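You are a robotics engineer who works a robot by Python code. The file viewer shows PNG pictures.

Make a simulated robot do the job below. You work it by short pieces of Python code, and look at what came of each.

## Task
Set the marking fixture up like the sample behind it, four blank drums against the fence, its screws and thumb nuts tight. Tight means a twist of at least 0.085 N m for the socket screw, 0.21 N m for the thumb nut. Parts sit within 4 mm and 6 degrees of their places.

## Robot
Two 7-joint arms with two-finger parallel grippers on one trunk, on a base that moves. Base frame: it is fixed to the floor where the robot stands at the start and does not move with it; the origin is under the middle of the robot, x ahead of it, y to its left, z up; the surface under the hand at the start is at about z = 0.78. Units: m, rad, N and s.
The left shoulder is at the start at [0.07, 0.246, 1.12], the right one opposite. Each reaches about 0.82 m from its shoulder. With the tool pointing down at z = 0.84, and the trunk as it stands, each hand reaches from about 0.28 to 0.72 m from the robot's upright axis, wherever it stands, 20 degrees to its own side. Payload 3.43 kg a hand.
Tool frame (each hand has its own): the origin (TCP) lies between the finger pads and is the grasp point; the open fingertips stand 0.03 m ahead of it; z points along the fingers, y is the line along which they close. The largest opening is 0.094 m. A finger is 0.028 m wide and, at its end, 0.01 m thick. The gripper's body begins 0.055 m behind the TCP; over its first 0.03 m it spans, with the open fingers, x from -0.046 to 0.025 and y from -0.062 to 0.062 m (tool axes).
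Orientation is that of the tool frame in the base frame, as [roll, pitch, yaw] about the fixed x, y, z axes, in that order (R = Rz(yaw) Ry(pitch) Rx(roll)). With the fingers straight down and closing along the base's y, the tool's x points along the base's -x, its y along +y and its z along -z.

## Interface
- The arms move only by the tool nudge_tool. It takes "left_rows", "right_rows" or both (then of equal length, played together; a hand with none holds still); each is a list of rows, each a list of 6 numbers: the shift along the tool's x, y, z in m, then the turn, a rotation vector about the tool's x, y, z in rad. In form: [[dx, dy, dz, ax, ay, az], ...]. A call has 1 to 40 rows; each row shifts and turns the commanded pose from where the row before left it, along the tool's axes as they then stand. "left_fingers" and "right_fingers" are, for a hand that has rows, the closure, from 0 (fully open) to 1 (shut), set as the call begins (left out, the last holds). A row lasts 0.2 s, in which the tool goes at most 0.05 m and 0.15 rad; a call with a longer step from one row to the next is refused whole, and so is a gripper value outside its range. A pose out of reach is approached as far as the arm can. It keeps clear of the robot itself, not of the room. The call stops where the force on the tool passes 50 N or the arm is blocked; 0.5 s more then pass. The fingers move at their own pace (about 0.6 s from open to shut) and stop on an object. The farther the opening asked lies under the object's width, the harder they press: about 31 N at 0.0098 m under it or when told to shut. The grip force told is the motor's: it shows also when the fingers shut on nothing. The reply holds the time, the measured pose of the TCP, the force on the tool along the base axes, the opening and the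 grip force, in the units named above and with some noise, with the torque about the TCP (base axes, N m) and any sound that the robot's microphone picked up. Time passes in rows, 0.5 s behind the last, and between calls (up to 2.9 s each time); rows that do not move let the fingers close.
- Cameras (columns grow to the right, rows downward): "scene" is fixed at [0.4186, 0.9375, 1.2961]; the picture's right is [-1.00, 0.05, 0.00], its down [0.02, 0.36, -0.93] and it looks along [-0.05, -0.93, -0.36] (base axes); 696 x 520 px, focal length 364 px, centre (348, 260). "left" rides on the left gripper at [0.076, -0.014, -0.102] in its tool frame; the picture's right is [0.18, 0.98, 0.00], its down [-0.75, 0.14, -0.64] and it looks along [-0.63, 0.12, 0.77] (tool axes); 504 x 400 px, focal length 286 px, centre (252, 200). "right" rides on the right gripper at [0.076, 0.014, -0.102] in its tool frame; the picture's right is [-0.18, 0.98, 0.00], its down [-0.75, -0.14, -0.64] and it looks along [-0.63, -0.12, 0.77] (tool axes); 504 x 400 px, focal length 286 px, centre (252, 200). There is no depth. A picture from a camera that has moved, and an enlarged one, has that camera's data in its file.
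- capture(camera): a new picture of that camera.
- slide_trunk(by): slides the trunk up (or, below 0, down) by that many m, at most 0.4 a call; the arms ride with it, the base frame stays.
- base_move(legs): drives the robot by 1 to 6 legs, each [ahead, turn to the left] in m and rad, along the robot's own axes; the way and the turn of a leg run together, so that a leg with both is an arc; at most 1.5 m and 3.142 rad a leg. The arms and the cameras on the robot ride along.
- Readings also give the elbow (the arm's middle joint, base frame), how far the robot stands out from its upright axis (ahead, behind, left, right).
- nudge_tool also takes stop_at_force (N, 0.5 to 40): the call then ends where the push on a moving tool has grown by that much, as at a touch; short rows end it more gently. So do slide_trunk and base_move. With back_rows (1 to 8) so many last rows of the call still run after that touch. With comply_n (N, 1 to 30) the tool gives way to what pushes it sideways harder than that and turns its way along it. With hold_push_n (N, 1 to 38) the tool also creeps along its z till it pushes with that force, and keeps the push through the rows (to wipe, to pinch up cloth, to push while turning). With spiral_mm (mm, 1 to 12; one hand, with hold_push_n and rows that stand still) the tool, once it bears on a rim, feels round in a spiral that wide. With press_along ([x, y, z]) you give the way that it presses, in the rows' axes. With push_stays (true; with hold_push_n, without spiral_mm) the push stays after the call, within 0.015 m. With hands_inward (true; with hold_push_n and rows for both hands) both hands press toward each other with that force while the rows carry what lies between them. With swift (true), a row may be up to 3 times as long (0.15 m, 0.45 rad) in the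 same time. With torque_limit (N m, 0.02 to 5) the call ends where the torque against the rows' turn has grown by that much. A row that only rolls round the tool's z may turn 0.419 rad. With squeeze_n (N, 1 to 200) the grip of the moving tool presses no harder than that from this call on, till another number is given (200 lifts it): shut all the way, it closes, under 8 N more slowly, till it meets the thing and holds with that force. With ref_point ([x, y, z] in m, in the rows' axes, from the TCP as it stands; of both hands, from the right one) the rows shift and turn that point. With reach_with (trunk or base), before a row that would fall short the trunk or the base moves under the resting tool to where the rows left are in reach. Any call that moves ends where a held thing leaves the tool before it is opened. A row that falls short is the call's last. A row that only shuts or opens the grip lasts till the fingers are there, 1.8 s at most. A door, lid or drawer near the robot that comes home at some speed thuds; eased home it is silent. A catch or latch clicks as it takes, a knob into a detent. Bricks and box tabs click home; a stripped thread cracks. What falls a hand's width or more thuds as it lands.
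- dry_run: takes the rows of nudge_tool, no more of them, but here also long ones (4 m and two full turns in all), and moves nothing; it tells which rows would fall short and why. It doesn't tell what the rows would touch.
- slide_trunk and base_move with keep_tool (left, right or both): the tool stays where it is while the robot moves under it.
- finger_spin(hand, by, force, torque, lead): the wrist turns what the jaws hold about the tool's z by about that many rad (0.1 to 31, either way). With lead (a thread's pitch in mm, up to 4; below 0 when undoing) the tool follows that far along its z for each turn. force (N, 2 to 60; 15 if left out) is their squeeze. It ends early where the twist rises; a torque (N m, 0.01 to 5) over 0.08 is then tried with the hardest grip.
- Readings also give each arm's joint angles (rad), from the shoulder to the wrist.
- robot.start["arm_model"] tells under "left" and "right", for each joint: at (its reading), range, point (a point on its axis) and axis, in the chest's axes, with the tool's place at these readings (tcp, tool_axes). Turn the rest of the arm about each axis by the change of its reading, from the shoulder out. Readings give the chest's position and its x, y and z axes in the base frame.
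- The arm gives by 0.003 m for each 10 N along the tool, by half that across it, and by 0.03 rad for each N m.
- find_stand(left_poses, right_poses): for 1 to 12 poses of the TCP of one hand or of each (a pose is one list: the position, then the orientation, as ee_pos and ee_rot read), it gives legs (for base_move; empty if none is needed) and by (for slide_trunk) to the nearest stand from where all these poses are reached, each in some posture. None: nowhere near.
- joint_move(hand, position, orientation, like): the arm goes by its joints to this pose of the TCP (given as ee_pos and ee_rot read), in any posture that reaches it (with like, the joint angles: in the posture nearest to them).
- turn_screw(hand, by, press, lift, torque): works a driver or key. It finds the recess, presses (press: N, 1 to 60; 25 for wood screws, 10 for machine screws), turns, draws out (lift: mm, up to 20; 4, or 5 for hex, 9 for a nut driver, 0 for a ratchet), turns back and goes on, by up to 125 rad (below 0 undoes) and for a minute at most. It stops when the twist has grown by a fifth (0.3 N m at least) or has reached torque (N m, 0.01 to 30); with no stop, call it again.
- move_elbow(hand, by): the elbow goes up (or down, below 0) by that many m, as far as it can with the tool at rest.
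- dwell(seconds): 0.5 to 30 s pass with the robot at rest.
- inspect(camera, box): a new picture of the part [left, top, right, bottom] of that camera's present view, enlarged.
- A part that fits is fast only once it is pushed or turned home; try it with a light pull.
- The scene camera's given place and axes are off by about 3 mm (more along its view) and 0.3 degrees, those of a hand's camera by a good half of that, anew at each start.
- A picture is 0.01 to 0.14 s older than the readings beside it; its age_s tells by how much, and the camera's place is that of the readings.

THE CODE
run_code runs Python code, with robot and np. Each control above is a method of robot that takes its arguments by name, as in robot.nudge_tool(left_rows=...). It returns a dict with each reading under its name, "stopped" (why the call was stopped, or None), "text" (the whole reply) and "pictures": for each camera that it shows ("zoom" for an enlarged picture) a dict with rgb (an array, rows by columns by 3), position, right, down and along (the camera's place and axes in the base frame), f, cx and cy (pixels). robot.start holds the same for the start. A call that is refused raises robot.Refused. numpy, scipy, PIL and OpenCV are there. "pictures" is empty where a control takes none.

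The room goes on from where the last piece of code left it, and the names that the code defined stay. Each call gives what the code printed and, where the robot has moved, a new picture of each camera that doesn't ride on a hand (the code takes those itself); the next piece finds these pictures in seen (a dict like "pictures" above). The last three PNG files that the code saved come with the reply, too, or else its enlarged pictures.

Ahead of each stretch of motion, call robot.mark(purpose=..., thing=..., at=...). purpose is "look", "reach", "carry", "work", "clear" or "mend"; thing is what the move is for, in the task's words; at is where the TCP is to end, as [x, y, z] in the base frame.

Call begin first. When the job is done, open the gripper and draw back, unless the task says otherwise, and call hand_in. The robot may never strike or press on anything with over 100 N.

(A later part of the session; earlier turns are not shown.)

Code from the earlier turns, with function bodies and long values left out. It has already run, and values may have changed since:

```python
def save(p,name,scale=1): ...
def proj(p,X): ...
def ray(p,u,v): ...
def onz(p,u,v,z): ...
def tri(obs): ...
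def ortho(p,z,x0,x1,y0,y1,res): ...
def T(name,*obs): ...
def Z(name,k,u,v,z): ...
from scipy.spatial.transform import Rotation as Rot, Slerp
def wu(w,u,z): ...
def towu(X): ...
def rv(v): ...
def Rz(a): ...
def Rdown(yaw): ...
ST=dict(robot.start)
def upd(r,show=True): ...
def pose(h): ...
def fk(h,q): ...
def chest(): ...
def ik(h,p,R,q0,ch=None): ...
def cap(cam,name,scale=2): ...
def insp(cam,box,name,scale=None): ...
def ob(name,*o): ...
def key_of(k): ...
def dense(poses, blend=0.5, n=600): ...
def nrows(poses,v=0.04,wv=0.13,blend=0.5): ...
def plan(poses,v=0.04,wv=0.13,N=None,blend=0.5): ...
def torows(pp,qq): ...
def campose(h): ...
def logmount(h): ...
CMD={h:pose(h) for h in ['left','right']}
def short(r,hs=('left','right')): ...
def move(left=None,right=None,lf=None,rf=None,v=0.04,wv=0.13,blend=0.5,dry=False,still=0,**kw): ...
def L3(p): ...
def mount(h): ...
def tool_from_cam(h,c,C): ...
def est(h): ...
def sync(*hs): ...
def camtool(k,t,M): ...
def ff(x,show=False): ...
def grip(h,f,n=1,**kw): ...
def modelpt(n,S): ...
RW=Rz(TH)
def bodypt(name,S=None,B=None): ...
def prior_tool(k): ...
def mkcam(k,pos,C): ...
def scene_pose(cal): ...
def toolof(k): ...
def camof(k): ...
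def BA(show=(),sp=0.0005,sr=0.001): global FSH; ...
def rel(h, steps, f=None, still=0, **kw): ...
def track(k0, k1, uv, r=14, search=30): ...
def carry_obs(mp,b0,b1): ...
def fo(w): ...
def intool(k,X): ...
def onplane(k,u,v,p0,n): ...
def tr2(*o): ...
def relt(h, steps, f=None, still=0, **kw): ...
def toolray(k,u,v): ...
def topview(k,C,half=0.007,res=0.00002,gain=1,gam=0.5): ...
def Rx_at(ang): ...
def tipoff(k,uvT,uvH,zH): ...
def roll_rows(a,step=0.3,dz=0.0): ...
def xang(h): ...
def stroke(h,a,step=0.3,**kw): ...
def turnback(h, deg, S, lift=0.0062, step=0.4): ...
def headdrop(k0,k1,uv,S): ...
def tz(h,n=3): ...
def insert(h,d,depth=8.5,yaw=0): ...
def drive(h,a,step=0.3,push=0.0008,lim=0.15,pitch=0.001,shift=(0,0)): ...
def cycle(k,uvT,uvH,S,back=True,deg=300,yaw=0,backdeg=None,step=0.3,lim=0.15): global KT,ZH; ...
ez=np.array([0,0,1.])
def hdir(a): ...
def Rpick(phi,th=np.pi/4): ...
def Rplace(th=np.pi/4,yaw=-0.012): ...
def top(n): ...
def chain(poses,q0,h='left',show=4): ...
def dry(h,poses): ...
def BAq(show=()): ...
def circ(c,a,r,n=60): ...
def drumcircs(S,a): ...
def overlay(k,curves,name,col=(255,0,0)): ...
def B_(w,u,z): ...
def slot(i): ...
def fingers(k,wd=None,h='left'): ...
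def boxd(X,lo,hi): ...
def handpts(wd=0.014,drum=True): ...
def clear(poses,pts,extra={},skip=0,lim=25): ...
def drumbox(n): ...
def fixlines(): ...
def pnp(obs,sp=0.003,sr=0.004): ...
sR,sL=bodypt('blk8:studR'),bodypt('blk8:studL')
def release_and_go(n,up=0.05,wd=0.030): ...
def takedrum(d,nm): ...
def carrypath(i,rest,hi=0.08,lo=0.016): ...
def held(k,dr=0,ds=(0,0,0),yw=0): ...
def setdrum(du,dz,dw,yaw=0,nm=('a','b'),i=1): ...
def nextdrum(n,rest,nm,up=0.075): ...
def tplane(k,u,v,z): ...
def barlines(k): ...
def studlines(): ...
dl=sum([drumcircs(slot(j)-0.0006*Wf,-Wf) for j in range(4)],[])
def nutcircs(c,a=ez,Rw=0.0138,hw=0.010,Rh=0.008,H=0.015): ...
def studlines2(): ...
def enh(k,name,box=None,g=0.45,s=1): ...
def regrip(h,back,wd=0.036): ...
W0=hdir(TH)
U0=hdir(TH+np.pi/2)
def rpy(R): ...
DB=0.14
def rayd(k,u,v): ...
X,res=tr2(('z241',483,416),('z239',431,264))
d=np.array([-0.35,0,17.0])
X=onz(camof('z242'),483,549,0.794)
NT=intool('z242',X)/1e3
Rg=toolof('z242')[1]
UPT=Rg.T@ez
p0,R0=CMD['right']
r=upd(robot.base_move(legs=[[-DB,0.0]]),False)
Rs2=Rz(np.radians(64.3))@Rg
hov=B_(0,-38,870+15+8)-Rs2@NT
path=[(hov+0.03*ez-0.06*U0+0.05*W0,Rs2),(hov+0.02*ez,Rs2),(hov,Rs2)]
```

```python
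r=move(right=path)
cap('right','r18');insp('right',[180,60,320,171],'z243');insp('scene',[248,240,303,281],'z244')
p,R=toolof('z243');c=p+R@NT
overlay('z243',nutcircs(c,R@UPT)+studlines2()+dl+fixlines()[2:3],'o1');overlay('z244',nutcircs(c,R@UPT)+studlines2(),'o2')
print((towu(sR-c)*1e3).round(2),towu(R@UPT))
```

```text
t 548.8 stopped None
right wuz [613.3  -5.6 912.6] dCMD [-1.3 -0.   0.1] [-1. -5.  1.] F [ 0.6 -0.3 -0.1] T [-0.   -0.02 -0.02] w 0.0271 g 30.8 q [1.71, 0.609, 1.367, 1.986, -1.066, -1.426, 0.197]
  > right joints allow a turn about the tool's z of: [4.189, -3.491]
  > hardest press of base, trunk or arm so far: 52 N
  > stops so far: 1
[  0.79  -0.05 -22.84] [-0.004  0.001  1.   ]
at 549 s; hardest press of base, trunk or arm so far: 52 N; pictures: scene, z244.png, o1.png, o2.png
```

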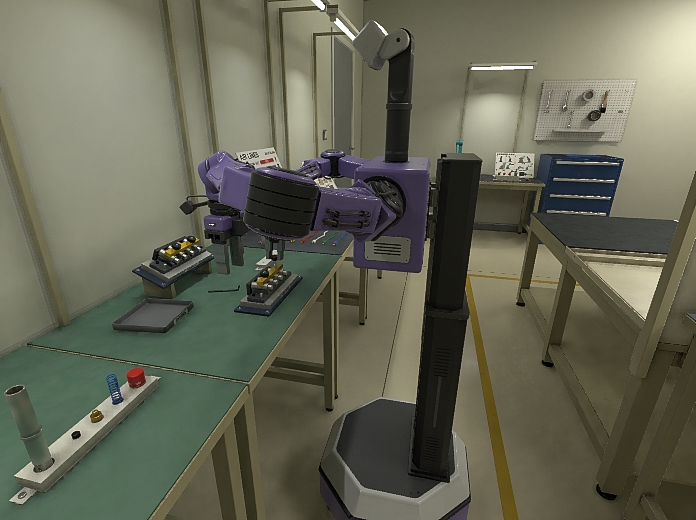

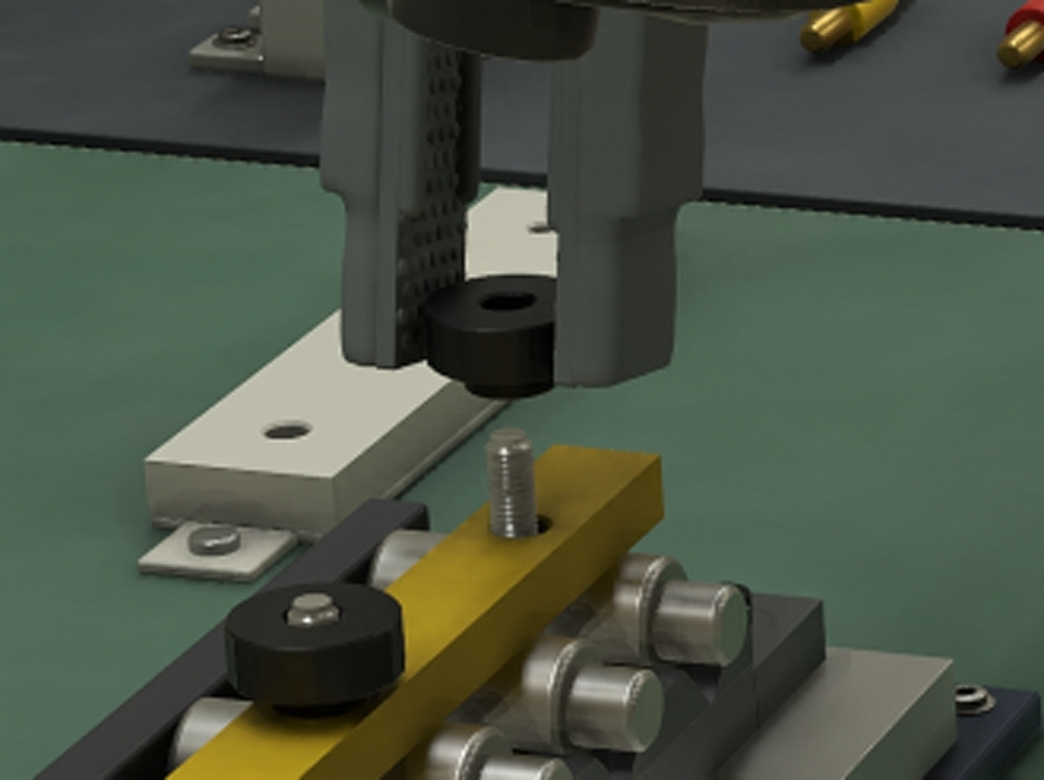

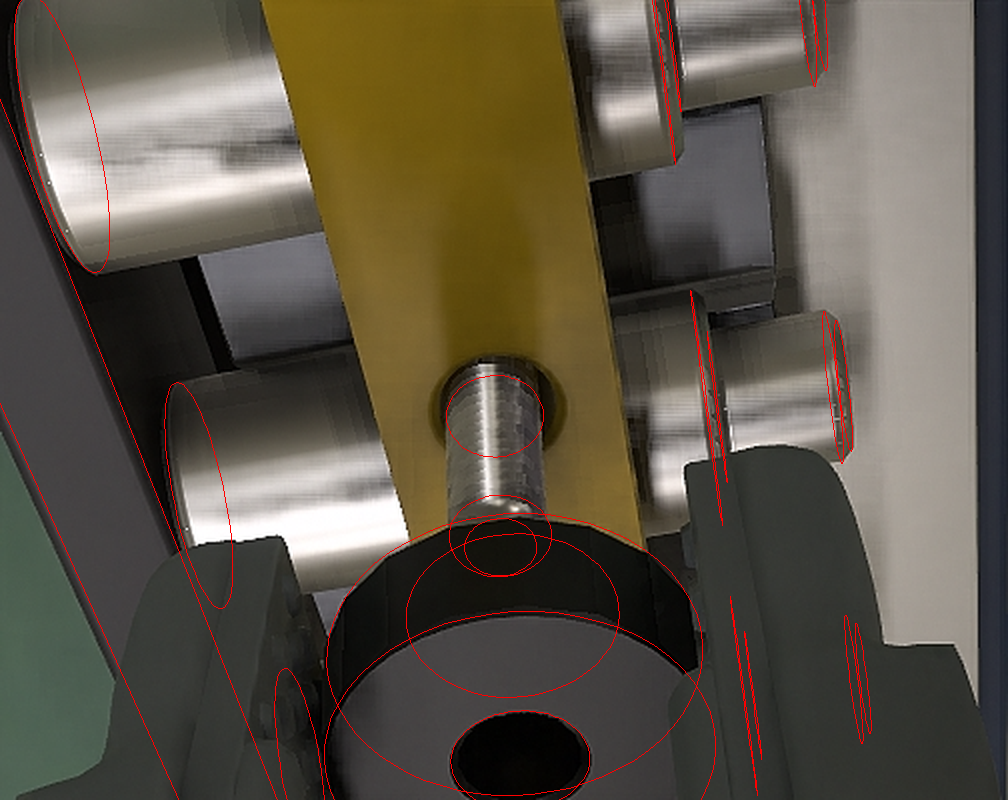

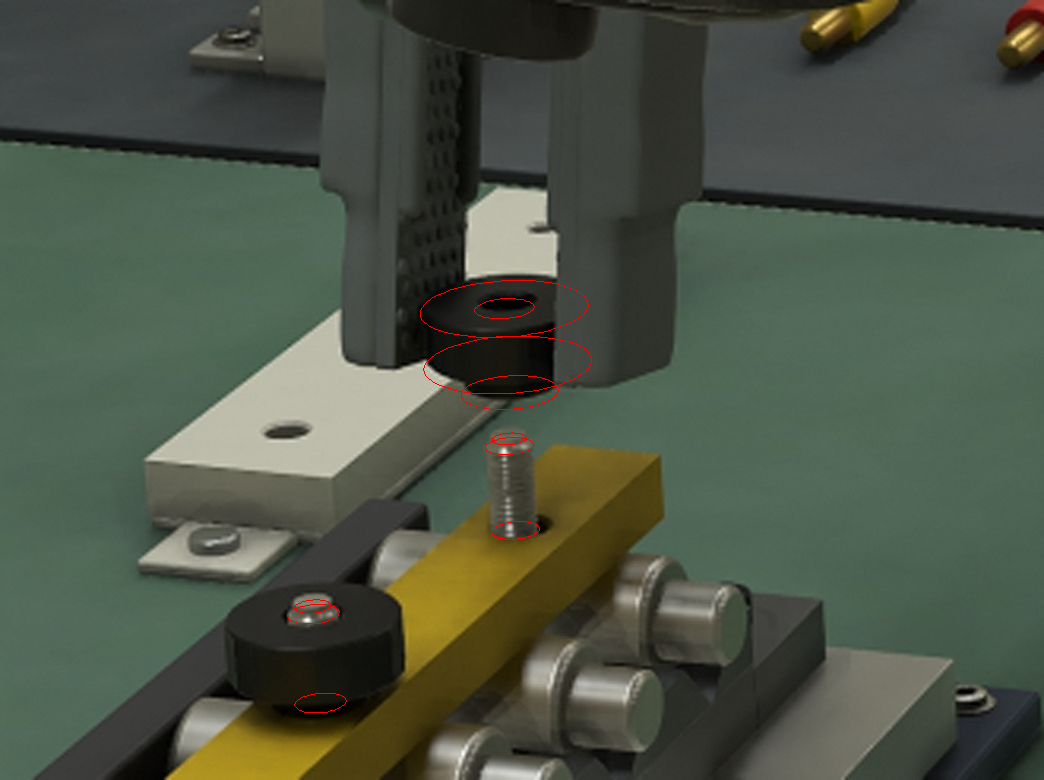

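```python
r=rel('right',[(1.05,0.4,-3),(0,0,-3)]+[(0,0,-1.5)]*11,stop_at_force=4)
insp('right',[190,95,320,198],'z245');insp('scene',[248,240,303,281],'z246')
```

```text
t 552.2 stopped stopped in row 13 (right hand): the force on the tool changed by as much as was asked; the commanded pose now lies on the row's line, as far along as the tool got
right wuz [613.9  -4.4 893.3] dCMD [-0.9  0.7  2.8] [-2.  1.  1.] F [0.  0.  0.1] T [-0.03  0.08 -0.01] w 0.0271 g 31.3 q [1.681, 0.597, 1.339, 1.972, -1.117, -1.384, 0.182]
  > right joints allow a turn about the tool's z of: [4.189, -3.316]
  > hardest press of base, trunk or arm so far: 52 N
  > stops so far: 1
  > stopped in row 13 (right hand): the force on the tool changed by as much as was asked; the commanded pose now lies on the row's line, as far along as the tool got
at 552 s; hardest press of base, trunk or arm so far: 52 N; pictures: scene, z245.png, z246.png
```

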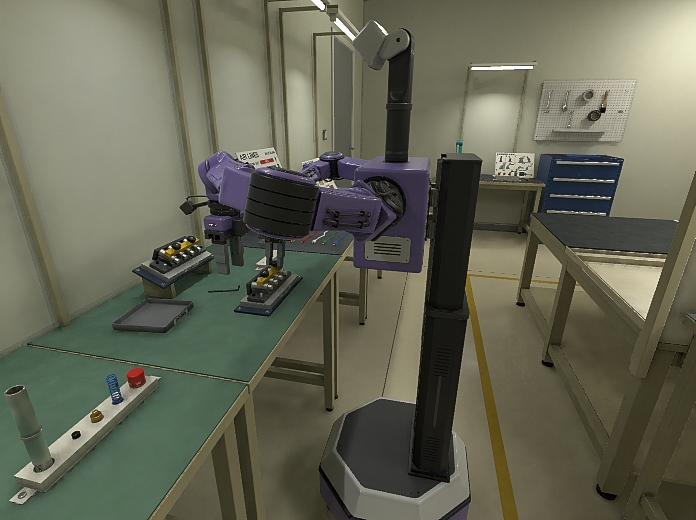

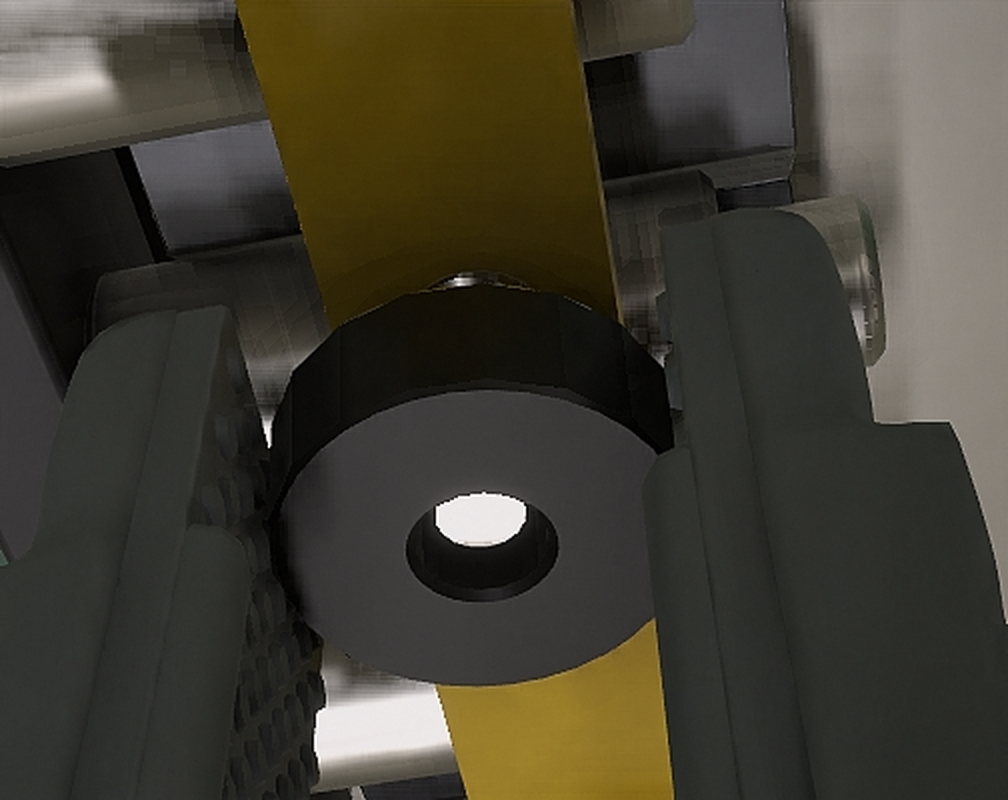

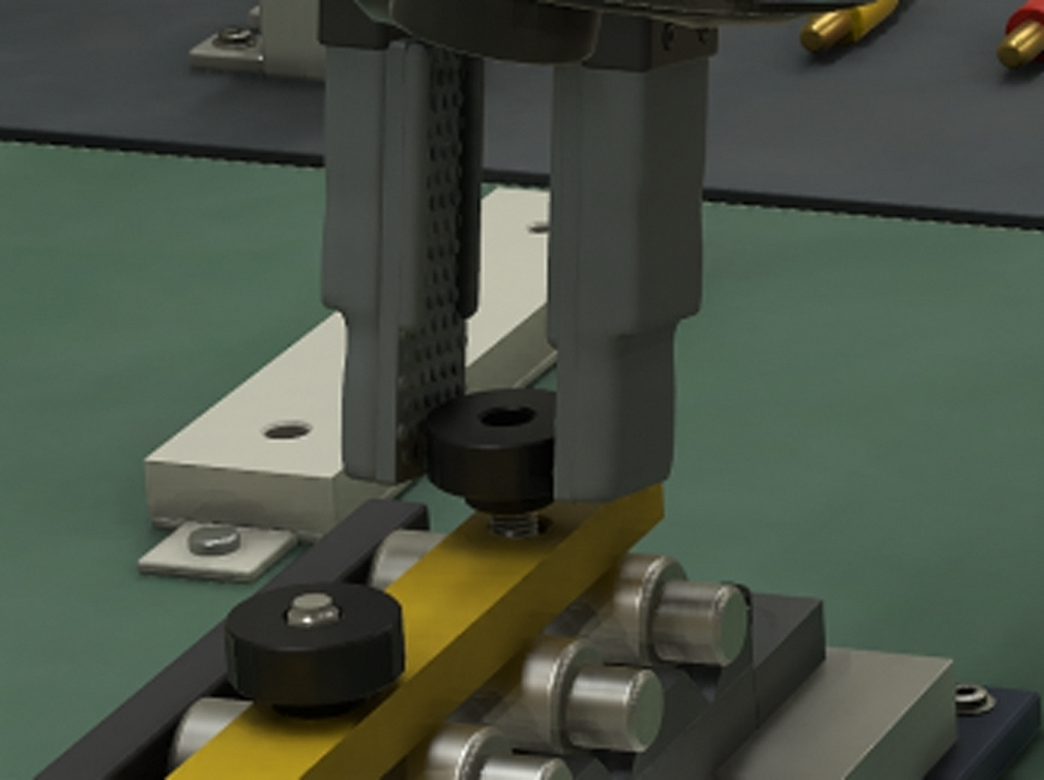

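```python
sync('right');p0,R0=CMD['right']
ct0=NT-UPT*0.005;Cw=p0+R0@ct0;ct1=np.array([0,0,0.0245])
ax=np.cross(R0[:,2],-ez);tv=ax/np.linalg.norm(ax)*np.arcsin(np.linalg.norm(ax));Rup=rv(tv)@R0
n=9;w=np.ones(n);w[0]=w[-1]=0.5;s=np.r_[0,np.cumsum(w)/w.sum()];pp=[];RR=[]
for x in s:
    f=min(1,x*1.0);R=rv(-tv*(1-f))@Rz(2.4*x)@Rup;RR.append(R);pp.append(Cw-R@(ct0*(1-f)+ct1*f))
# keep each row a pure roll plus a small turn: split so that no row passes 0.15 rad
def fine(n):
    w=np.ones(n);w[0]=w[-1]=0.5;s=np.r_[0,np.cumsum(w)/w.sum()];pp=[];RR=[]
    for x in s:
        R=rv(-tv*(1-x))@Rz(0.5*x)@Rup;RR.append(R);pp.append(Cw-R@(ct0*(1-x)+ct1*x))
    return torows(np.array(pp),Rot.from_matrix(np.array(RR)))
rows=[[0.]*6]*2+fine(5)[:]+[[0,0,0,0,0,-a] for a in (0.25,0.36,0.36,0.36,0.36,0.21)]
print(np.round(rows,4));print(robot.dry_run(right_rows=rows+roll_rows(4.9,0.36))['text'])
```

```text
[[ 0.      0.      0.      0.      0.      0.    ]
 [ 0.      0.      0.      0.      0.      0.    ]
 [-0.0007 -0.      0.0001 -0.0011  0.0263 -0.0625]
 [-0.0014 -0.0001  0.0002 -0.0072  0.0521 -0.125 ]
 [-0.0014 -0.0003  0.0002 -0.0136  0.0508 -0.125 ]
 [-0.0013 -0.0004  0.0002 -0.0199  0.0487 -0.125 ]
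 [-0.0006 -0.0003  0.0001 -0.0122  0.0233 -0.0625]
 [ 0.      0.      0.      0.      0.     -0.25  ]
 [ 0.      0.      0.      0.      0.     -0.36  ]
 [ 0.      0.      0.      0.      0.     -0.36  ]
 [ 0.      0.      0.      0.      0.     -0.36  ]
 [ 0.      0.      0.      0.      0.     -0.36  ]
 [ 0.      0.      0.      0.      0.     -0.21  ]]
every row is in reach
at 552 s; hardest press of base, trunk or arm so far: 52 N; pictures: scene
```

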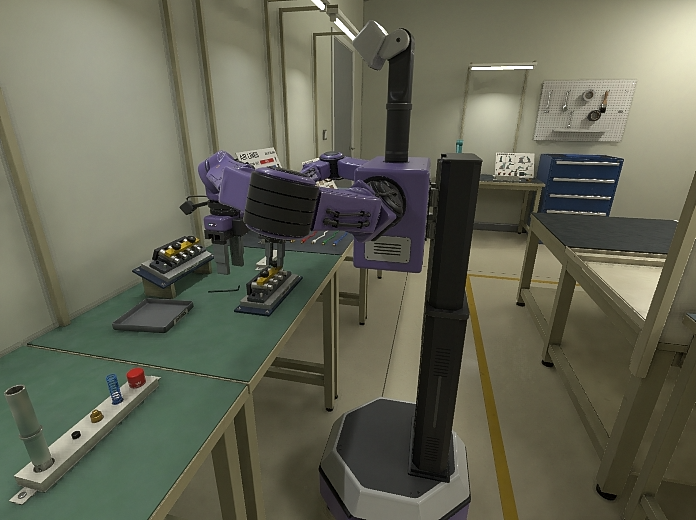

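```python
robot.mark(purpose='work',thing='second thumb nut',at=L3(B_(0,-38,887)))
r=upd(robot.nudge_tool(right_rows=rows,right_fingers=float(fo(0.039))),False);sync('right');short(r,['right']);print(xang('right'),towu(CMD['right'][1][:,2]))
insp('right',[190,95,320,198],'z247');insp('scene',[248,240,303,281],'z248')
```

```text
t 555.7 stopped None
right wuz [615.6   2.1 893.9] dCMD [0.1 0.5 0.4] [-0. -0.  1.] F [-0.8 -0.6  0.4] T [-0.01 -0.    0.03] w 0.0387 g 0.0 q [1.445, 0.464, 1.583, 1.871, -1.077, -1.899, -1.946]
  > right joints allow a turn about the tool's z of: [6.109, -1.396]
  > hardest press of base, trunk or arm so far: 52 N
  > stops so far: 1
46.852979891363525 [-0.0051  0.0003 -1.    ]
at 556 s; hardest press of base, trunk or arm so far: 52 N; pictures: scene, z247.png, z248.png
```

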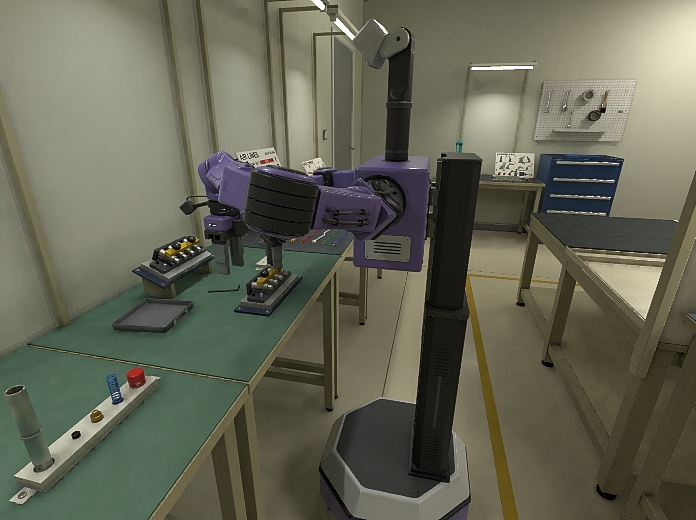

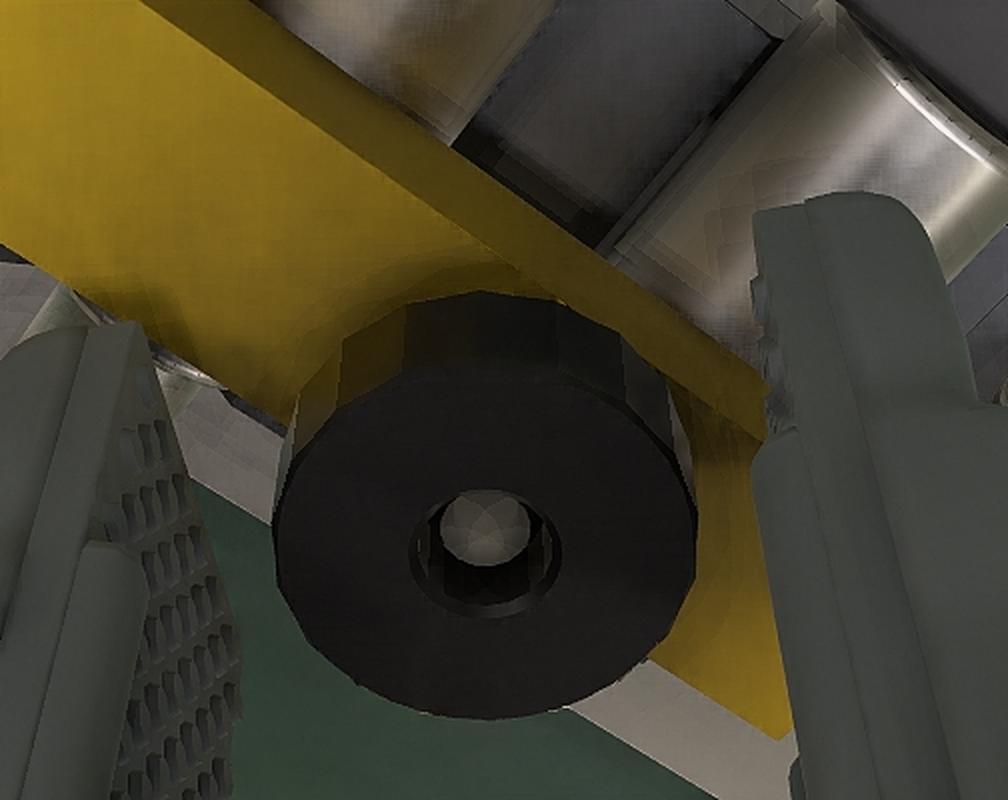

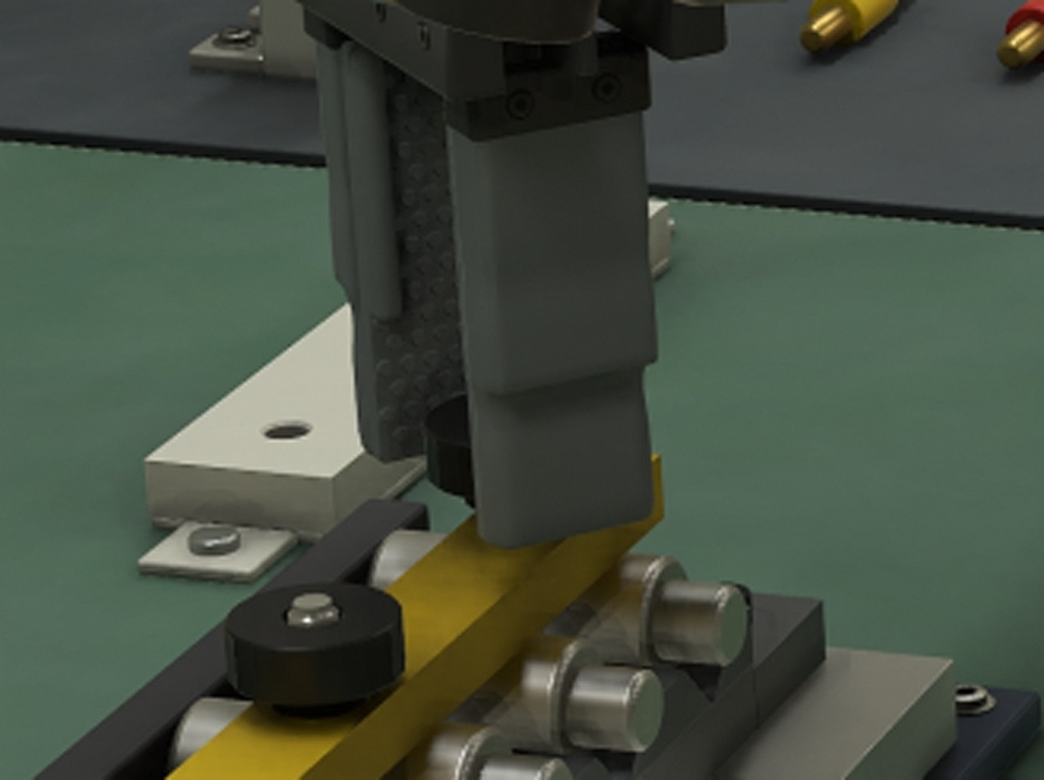

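```python
for z in(19,20,21): c=tplane('z247',485,552,z);print(c,np.linalg.norm(tplane('z247',408,552,z)-tplane('z247',562,552,z))/2,np.linalg.norm(tplane('z247',272,535,z+.7)-c),np.linalg.norm(tplane('z247',697,535,z+.7)-c))
c=tplane('z247',485,552,19.8)
R=CMD['right'][1];tv=R.T@np.cross(R[:,2],-ez)*1e3
r=relt('right',[(c[0]-tv[1]*0.025,c[1]+tv[0]*0.025,0.3,tv[0]*0.7,tv[1]*0.7,0)],f=1.0,squeeze_n=200,still=2)
r=drive('right',4.9,step=0.36,push=0.0006,lim=0.2,pitch=0.00125)
insp('right',[190,95,320,198],'z249');insp('scene',[248,240,303,281],'z250')
```

```text
[-0.9   0.24 19.  ] 4.99944496919408 13.873734176493365 13.801757134510083
[-1.55  0.12 20.  ] 5.039685009998145 13.987583779909952 13.910794369840998
[-2.19 -0.   21.  ] 5.080839005518675 14.101436097078908 14.022271570612231
t 556.3 stopped None
right wuz [615.4   1.6 893.8] dCMD [-0.1  0.2  0.3] [-1. -2. -1.] F [ 1.6  2.8 -0.3] T [0.05 0.08 0.01] w 0.0266 g 31.2 q [1.443, 0.471, 1.585, 1.88, -1.086, -1.894, -1.946]
  > right joints allow a turn about the tool's z of: [6.109, -1.396]
  > hardest press of base, trunk or arm so far: 52 N
  > stops so far: 1
t 559.9 stopped None
right wuz [614.6   0.7 891.3] dCMD [ 0.3 -0.2 -0.2] [ 0. -1. -0.] F [-0.2  2.4  3.3] T [-0.02  0.04  0.04] w 0.0265 g 31.2 q [2.171, 0.215, 0.869, 1.88, -0.766, -1.1, 2.52]
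  > right joints allow a turn about the tool's z of: [1.222, -6.109]
  > hardest press of base, trunk or arm so far: 52 N
  > stops so far: 1
x angle 125.9 tilt [-2.  5.] elbow [ 0.5095 -0.2615  1.2675]
at 560 s; hardest press of base, trunk or arm so far: 52 N; pictures: scene, z249.png, z250.png
```

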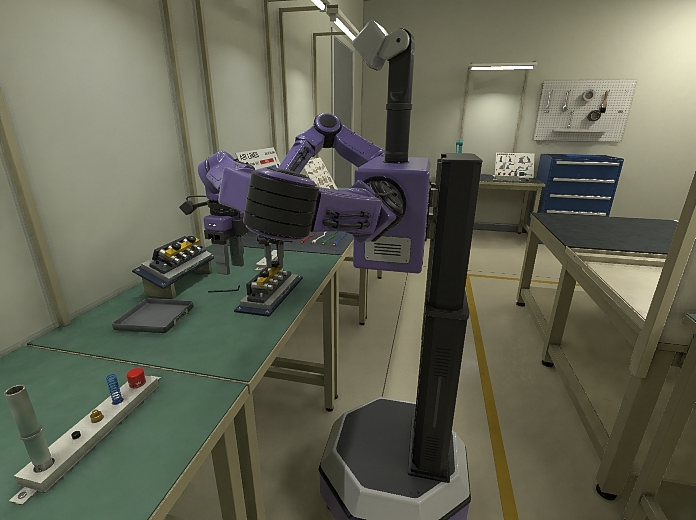

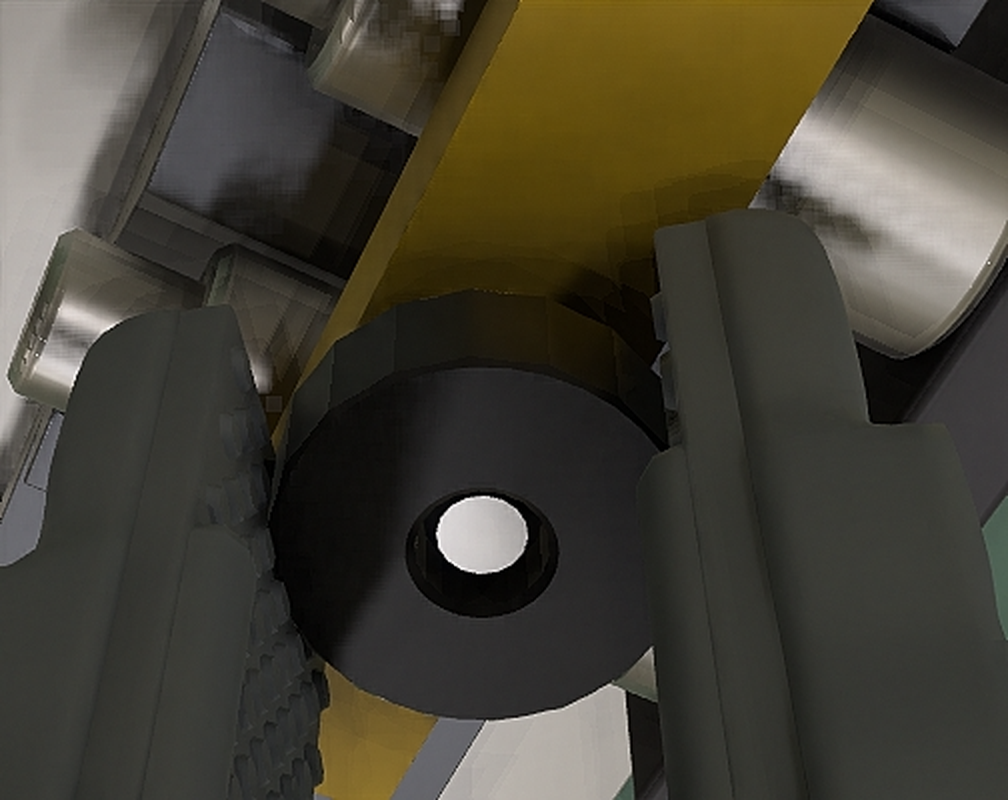

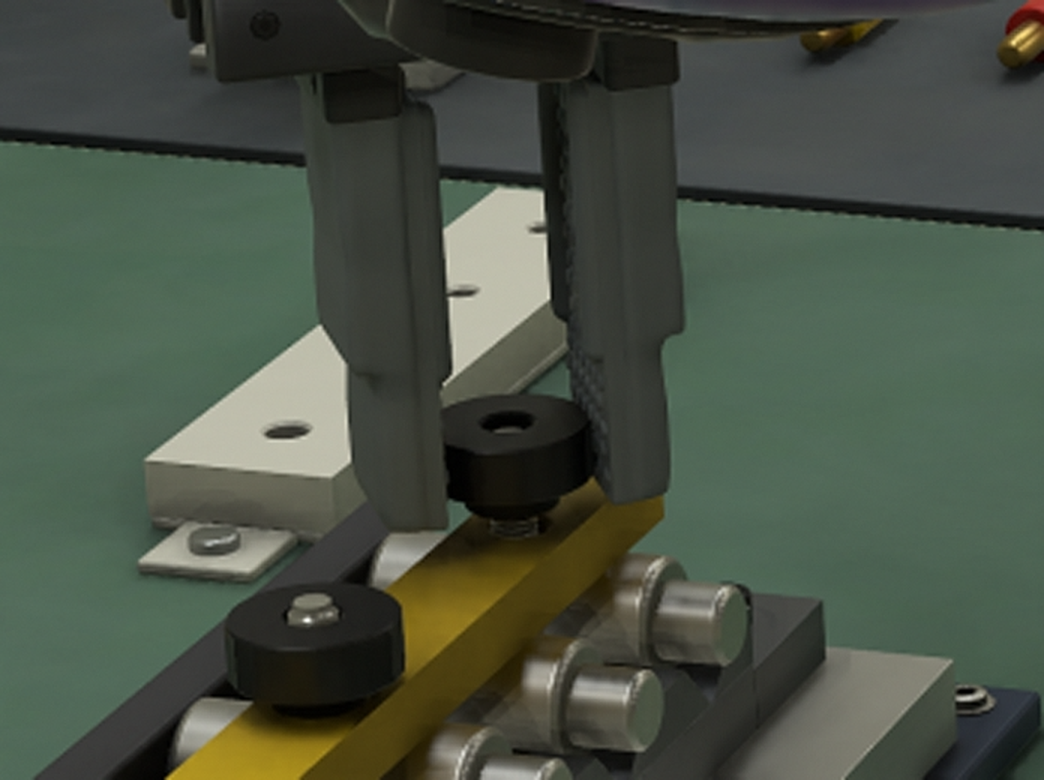

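```python
def stroke(h,back,fwd,lim=0.2,adj=(0,0,0),step=0.36):
    rows=[[0.]*6]*2+roll_rows(-back,0.4)
    a=CMD[h][1].T@(RW@np.array(adj)/1e3);rows[1]=[float(a[0]),float(a[1]),float(a[2]),0,0,0]
    r=upd(robot.nudge_tool(**{h+'_rows':rows,h+'_fingers':float(fo(0.037))}),False);sync(h)
    if r['stopped']: print(r['text']);return r
    r=upd(robot.nudge_tool(**{h+'_rows':[[0.]*6],h+'_fingers':1.0},squeeze_n=200),False);print('grip',r[h+'_width'],towu(np.array(r[h+'_ft_force'])).round(1))
    return drive(h,fwd,step=step,push=0,lim=lim,pitch=0.00125)
for i in range(3):
    r=stroke('right',4.9,4.9,adj=(0,0.2,0.8) if i==0 else (0,0,0))
    if r['stopped'] or np.linalg.norm(r['right_ft_force'])>9: break
insp('right',[190,95,320,198],'z251');insp('scene',[248,240,303,281],'z252')
```

```text
grip 0.027 [ 1.  -1.3  0.4]
t 568.7 stopped None
right wuz [614.9   0.3 891. ] dCMD [-0.1  0.2  0.3] [ 0.  1. -0.] F [ 2.  -1.1  0.9] T [-0.03 -0.01  0.06] w 0.027 g 30.5 q [2.173, 0.211, 0.867, 1.881, -0.771, -1.1, 2.524]
  > right joints allow a turn about the tool's z of: [1.222, -6.109]
  > hardest press of base, trunk or arm so far: 52 N
  > stops so far: 1
x angle 126.1 tilt [3. 1.] elbow [ 0.512  -0.26    1.2674]
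grip 0.0266 [-0.1 -1.8 -0.5]
t 577.0 stopped None
right wuz [614.   -0.1 889.3] dCMD [-0.8 -0.3  0.2] [ 0.  0. -2.] F [ 2.9 -0.1  0.1] T [0.   0.07 0.04] w 0.0264 g 31.3 q [2.155, 0.223, 0.878, 1.883, -0.792, -1.107, 2.534]
  > right joints allow a turn about the tool's z of: [1.222, -6.109]
  > hardest press of base, trunk or arm so far: 52 N
  > stops so far: 1
x angle 126.2 tilt [5. 1.] elbow [ 0.5106 -0.2615  1.2642]
grip 0.0267 [ 0.4 -0.6 -0.4]
t 585.3 stopped None
right wuz [613.9  -0.2 888.1] dCMD [-0.6 -0.3  0. ] [-1.  1.  0.] F [1.6 0.6 1.1] T [-0.01 -0.04  0.04] w 0.0264 g 31.5 q [2.147, 0.229, 0.885, 1.881, -0.799, -1.114, 2.541]
  > right joints allow a turn about the tool's z of: [1.222, -6.109]
  > hardest press of base, trunk or arm so far: 52 N
  > stops so far: 1
x angle 126.2 tilt [2. 3.] elbow [ 0.5119 -0.2657  1.2603]
at 585 s; hardest press of base, trunk or arm so far: 52 N; pictures: scene, z251.png, z252.png
```

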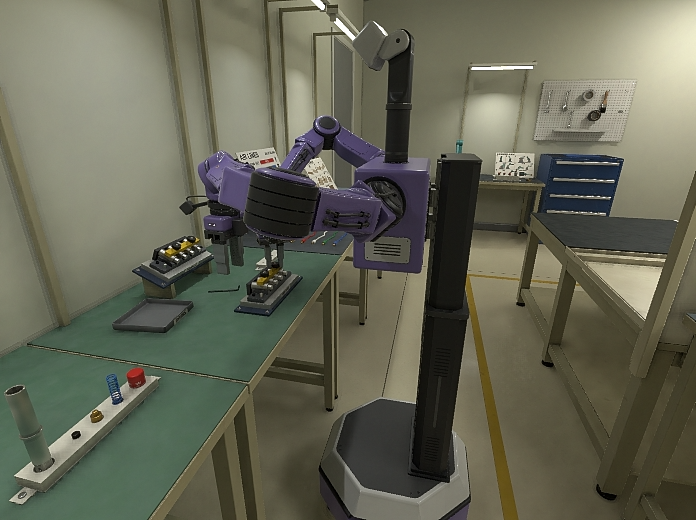

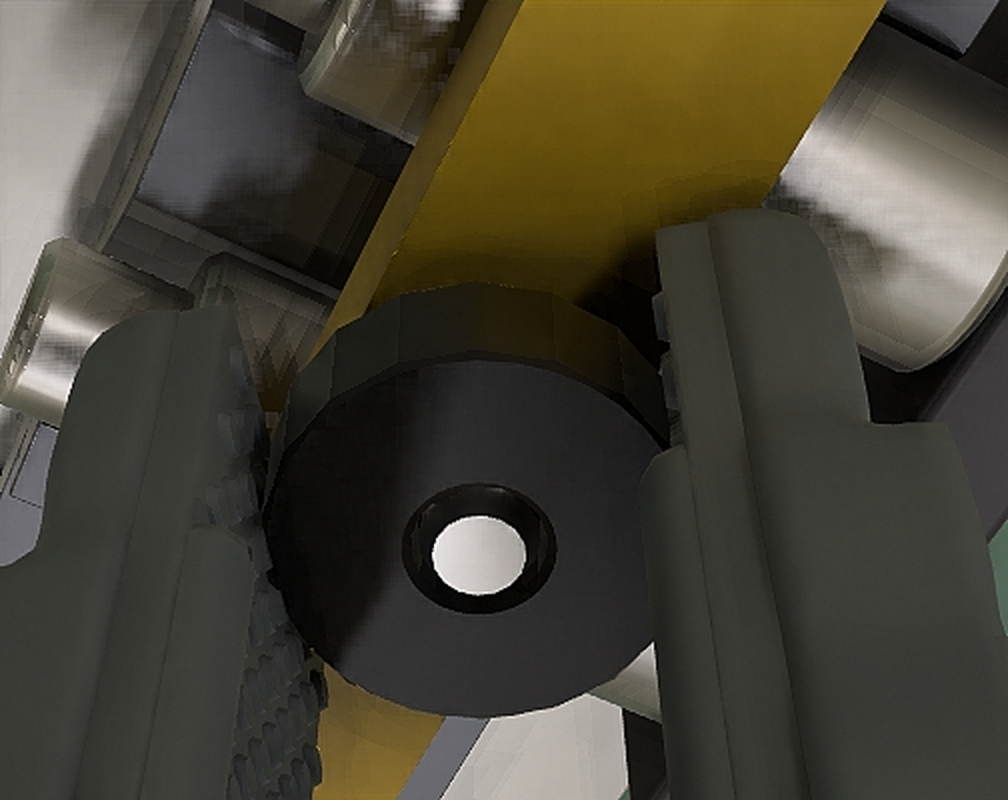

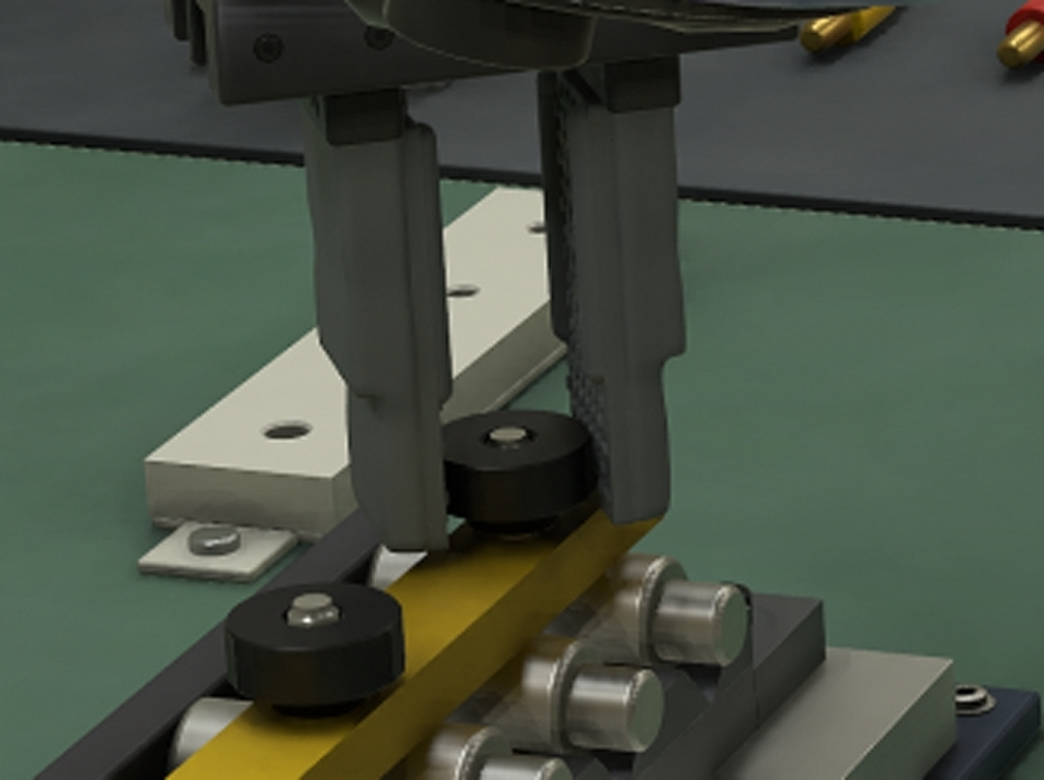

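```python
r=stroke('right',4.9,4.9,adj=(0.3,0,0.3))
if not r['stopped']:
    r=stroke('right',4.9,4.9,lim=0.36,step=0.15)
insp('right',[190,95,320,198],'z253');insp('scene',[248,240,303,281],'z254')
```

```text
grip 0.0273 [-1.7  0.4  0.9]
t 593.6 stopped None
right wuz [616.2   0.2 886.8] dCMD [ 0.4 -0.1  0. ] [0. 0. 0.] F [ 0.8 -0.1  0.6] T [-0.03 -0.02  0.04] w 0.0273 g 30.9 q [2.14, 0.225, 0.885, 1.878, -0.803, -1.117, 2.539]
  > right joints allow a turn about the tool's z of: [1.222, -6.109]
  > hardest press of base, trunk or arm so far: 52 N
  > stops so far: 1
x angle 126.4 tilt [2. 0.] elbow [ 0.5147 -0.2591  1.2581]
grip 0.0262 [1.9 1.  0.4]
t 608.1 stopped stopped in row 32 (right hand): the torque grew by the amount asked; the commanded pose is now the measured one
right wuz [616.4   0.  886.4] dCMD [ 0.7 -0.2  0. ] [-0. -0. -1.] F [-1.2 -0.5  0.5] T [-0.02  0.03 -0.29] w 0.0262 g 31.0 q [2.112, 0.257, 0.927, 1.88, -0.826, -1.169, 2.21]
  > right joints allow a turn about the tool's z of: [1.571, -5.934]
  > hardest press of base, trunk or arm so far: 52 N
  > stops so far: 1
  > stopped in row 32 (right hand): the torque grew by the amount asked; the commanded pose is now the measured one
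x angle 147.3 tilt [2. 0.] elbow [ 0.5156 -0.2689  1.2508]
at 608 s; hardest press of base, trunk or arm so far: 52 N; pictures: scene, z253.png, z254.png
```

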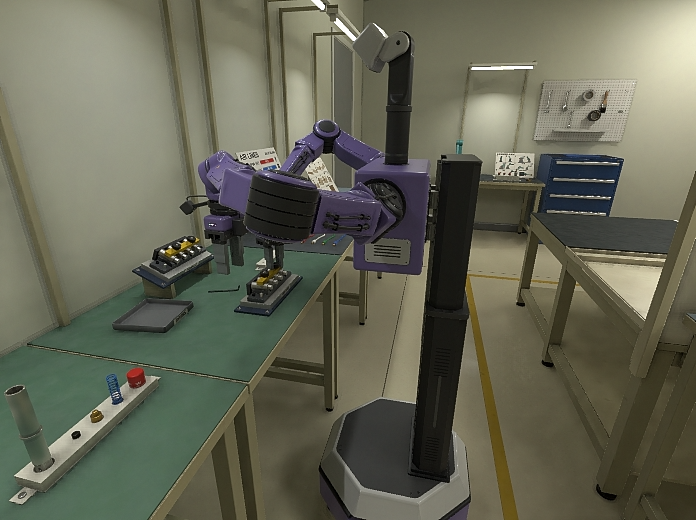

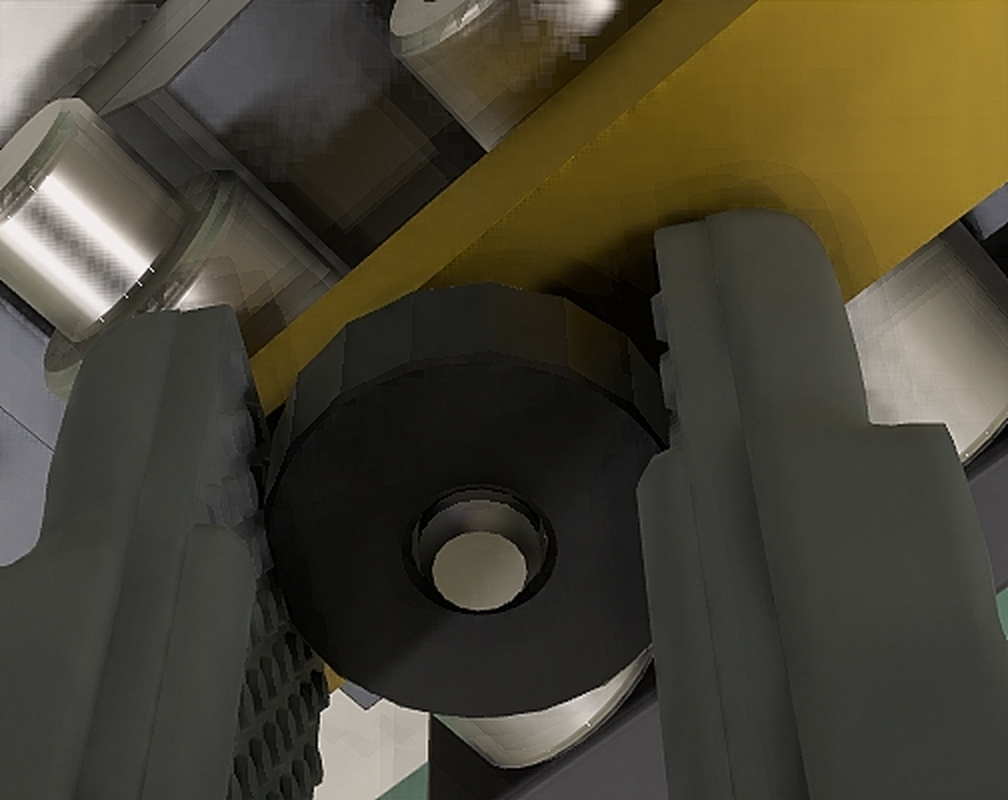

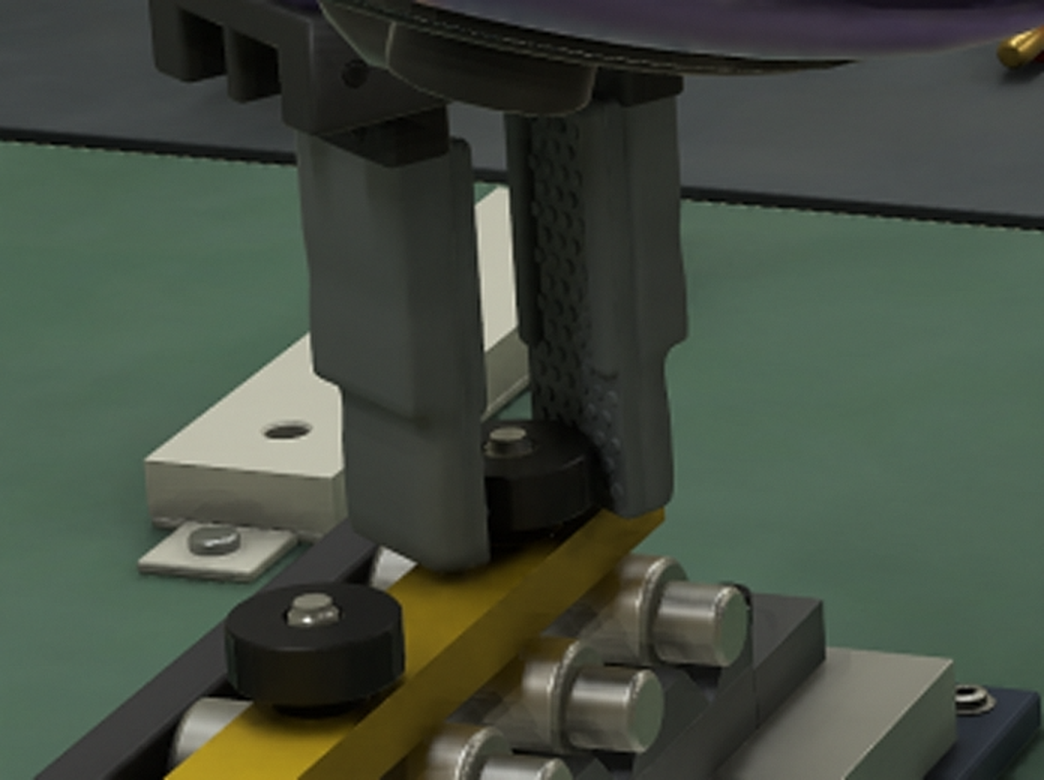

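```python
sync('right');p0,R0=CMD['right']
Rend=Rz(np.radians(33))@R0;pend=wu(0.62,-0.2,1.03)
robot.mark(purpose='clear',thing='second thumb nut',at=L3(pend))
r=rel('right',[(0,0,0),(0,0,0),(0,0,5),(0,0,14)],f=fo(0.05))
p0,R0=CMD['right']
r=move(right=[(p0+0.07*ez,R0),(pend,Rend)])
cap('right','r19');insp('scene',[232,255,307,311],'z255');insp('scene',[128,225,218,293],'z256')
```

```text
t 609.6 stopped None
right wuz [615.5  -0.1 904.2] dCMD [-0.2 -0.4 -1.2] [-0. -0. 11.] F [-0.4 -0.6 -0.5] T [0.03 0.01 0.  ] w 0.0501 g 0.0 q [2.14, 0.279, 0.956, 1.887, -0.784, -1.218, 2.204]
  > right joints allow a turn about the tool's z of: [1.571, -6.109]
  > hardest press of base, trunk or arm so far: 52 N
  > stops so far: 1
t 611.9 stopped None
right wuz [ 619.5 -198.9 1031.9] dCMD [-0.5  1.1  1.9] [ 0. -5.  5.] F [-0.3  0.8  0. ] T [-0.01 -0.    0.04] w 0.0501 g 0.2 q [2.386, 0.995, 0.983, 2.066, -0.59, -1.798, 1.48]
  > right joints allow a turn about the tool's z of: [2.269, -5.236]
  > hardest press of base, trunk or arm so far: 52 N
  > stops so far: 1
at 612 s; hardest press of base, trunk or arm so far: 52 N; pictures: scene, r19.png, z255.png, z256.png
```

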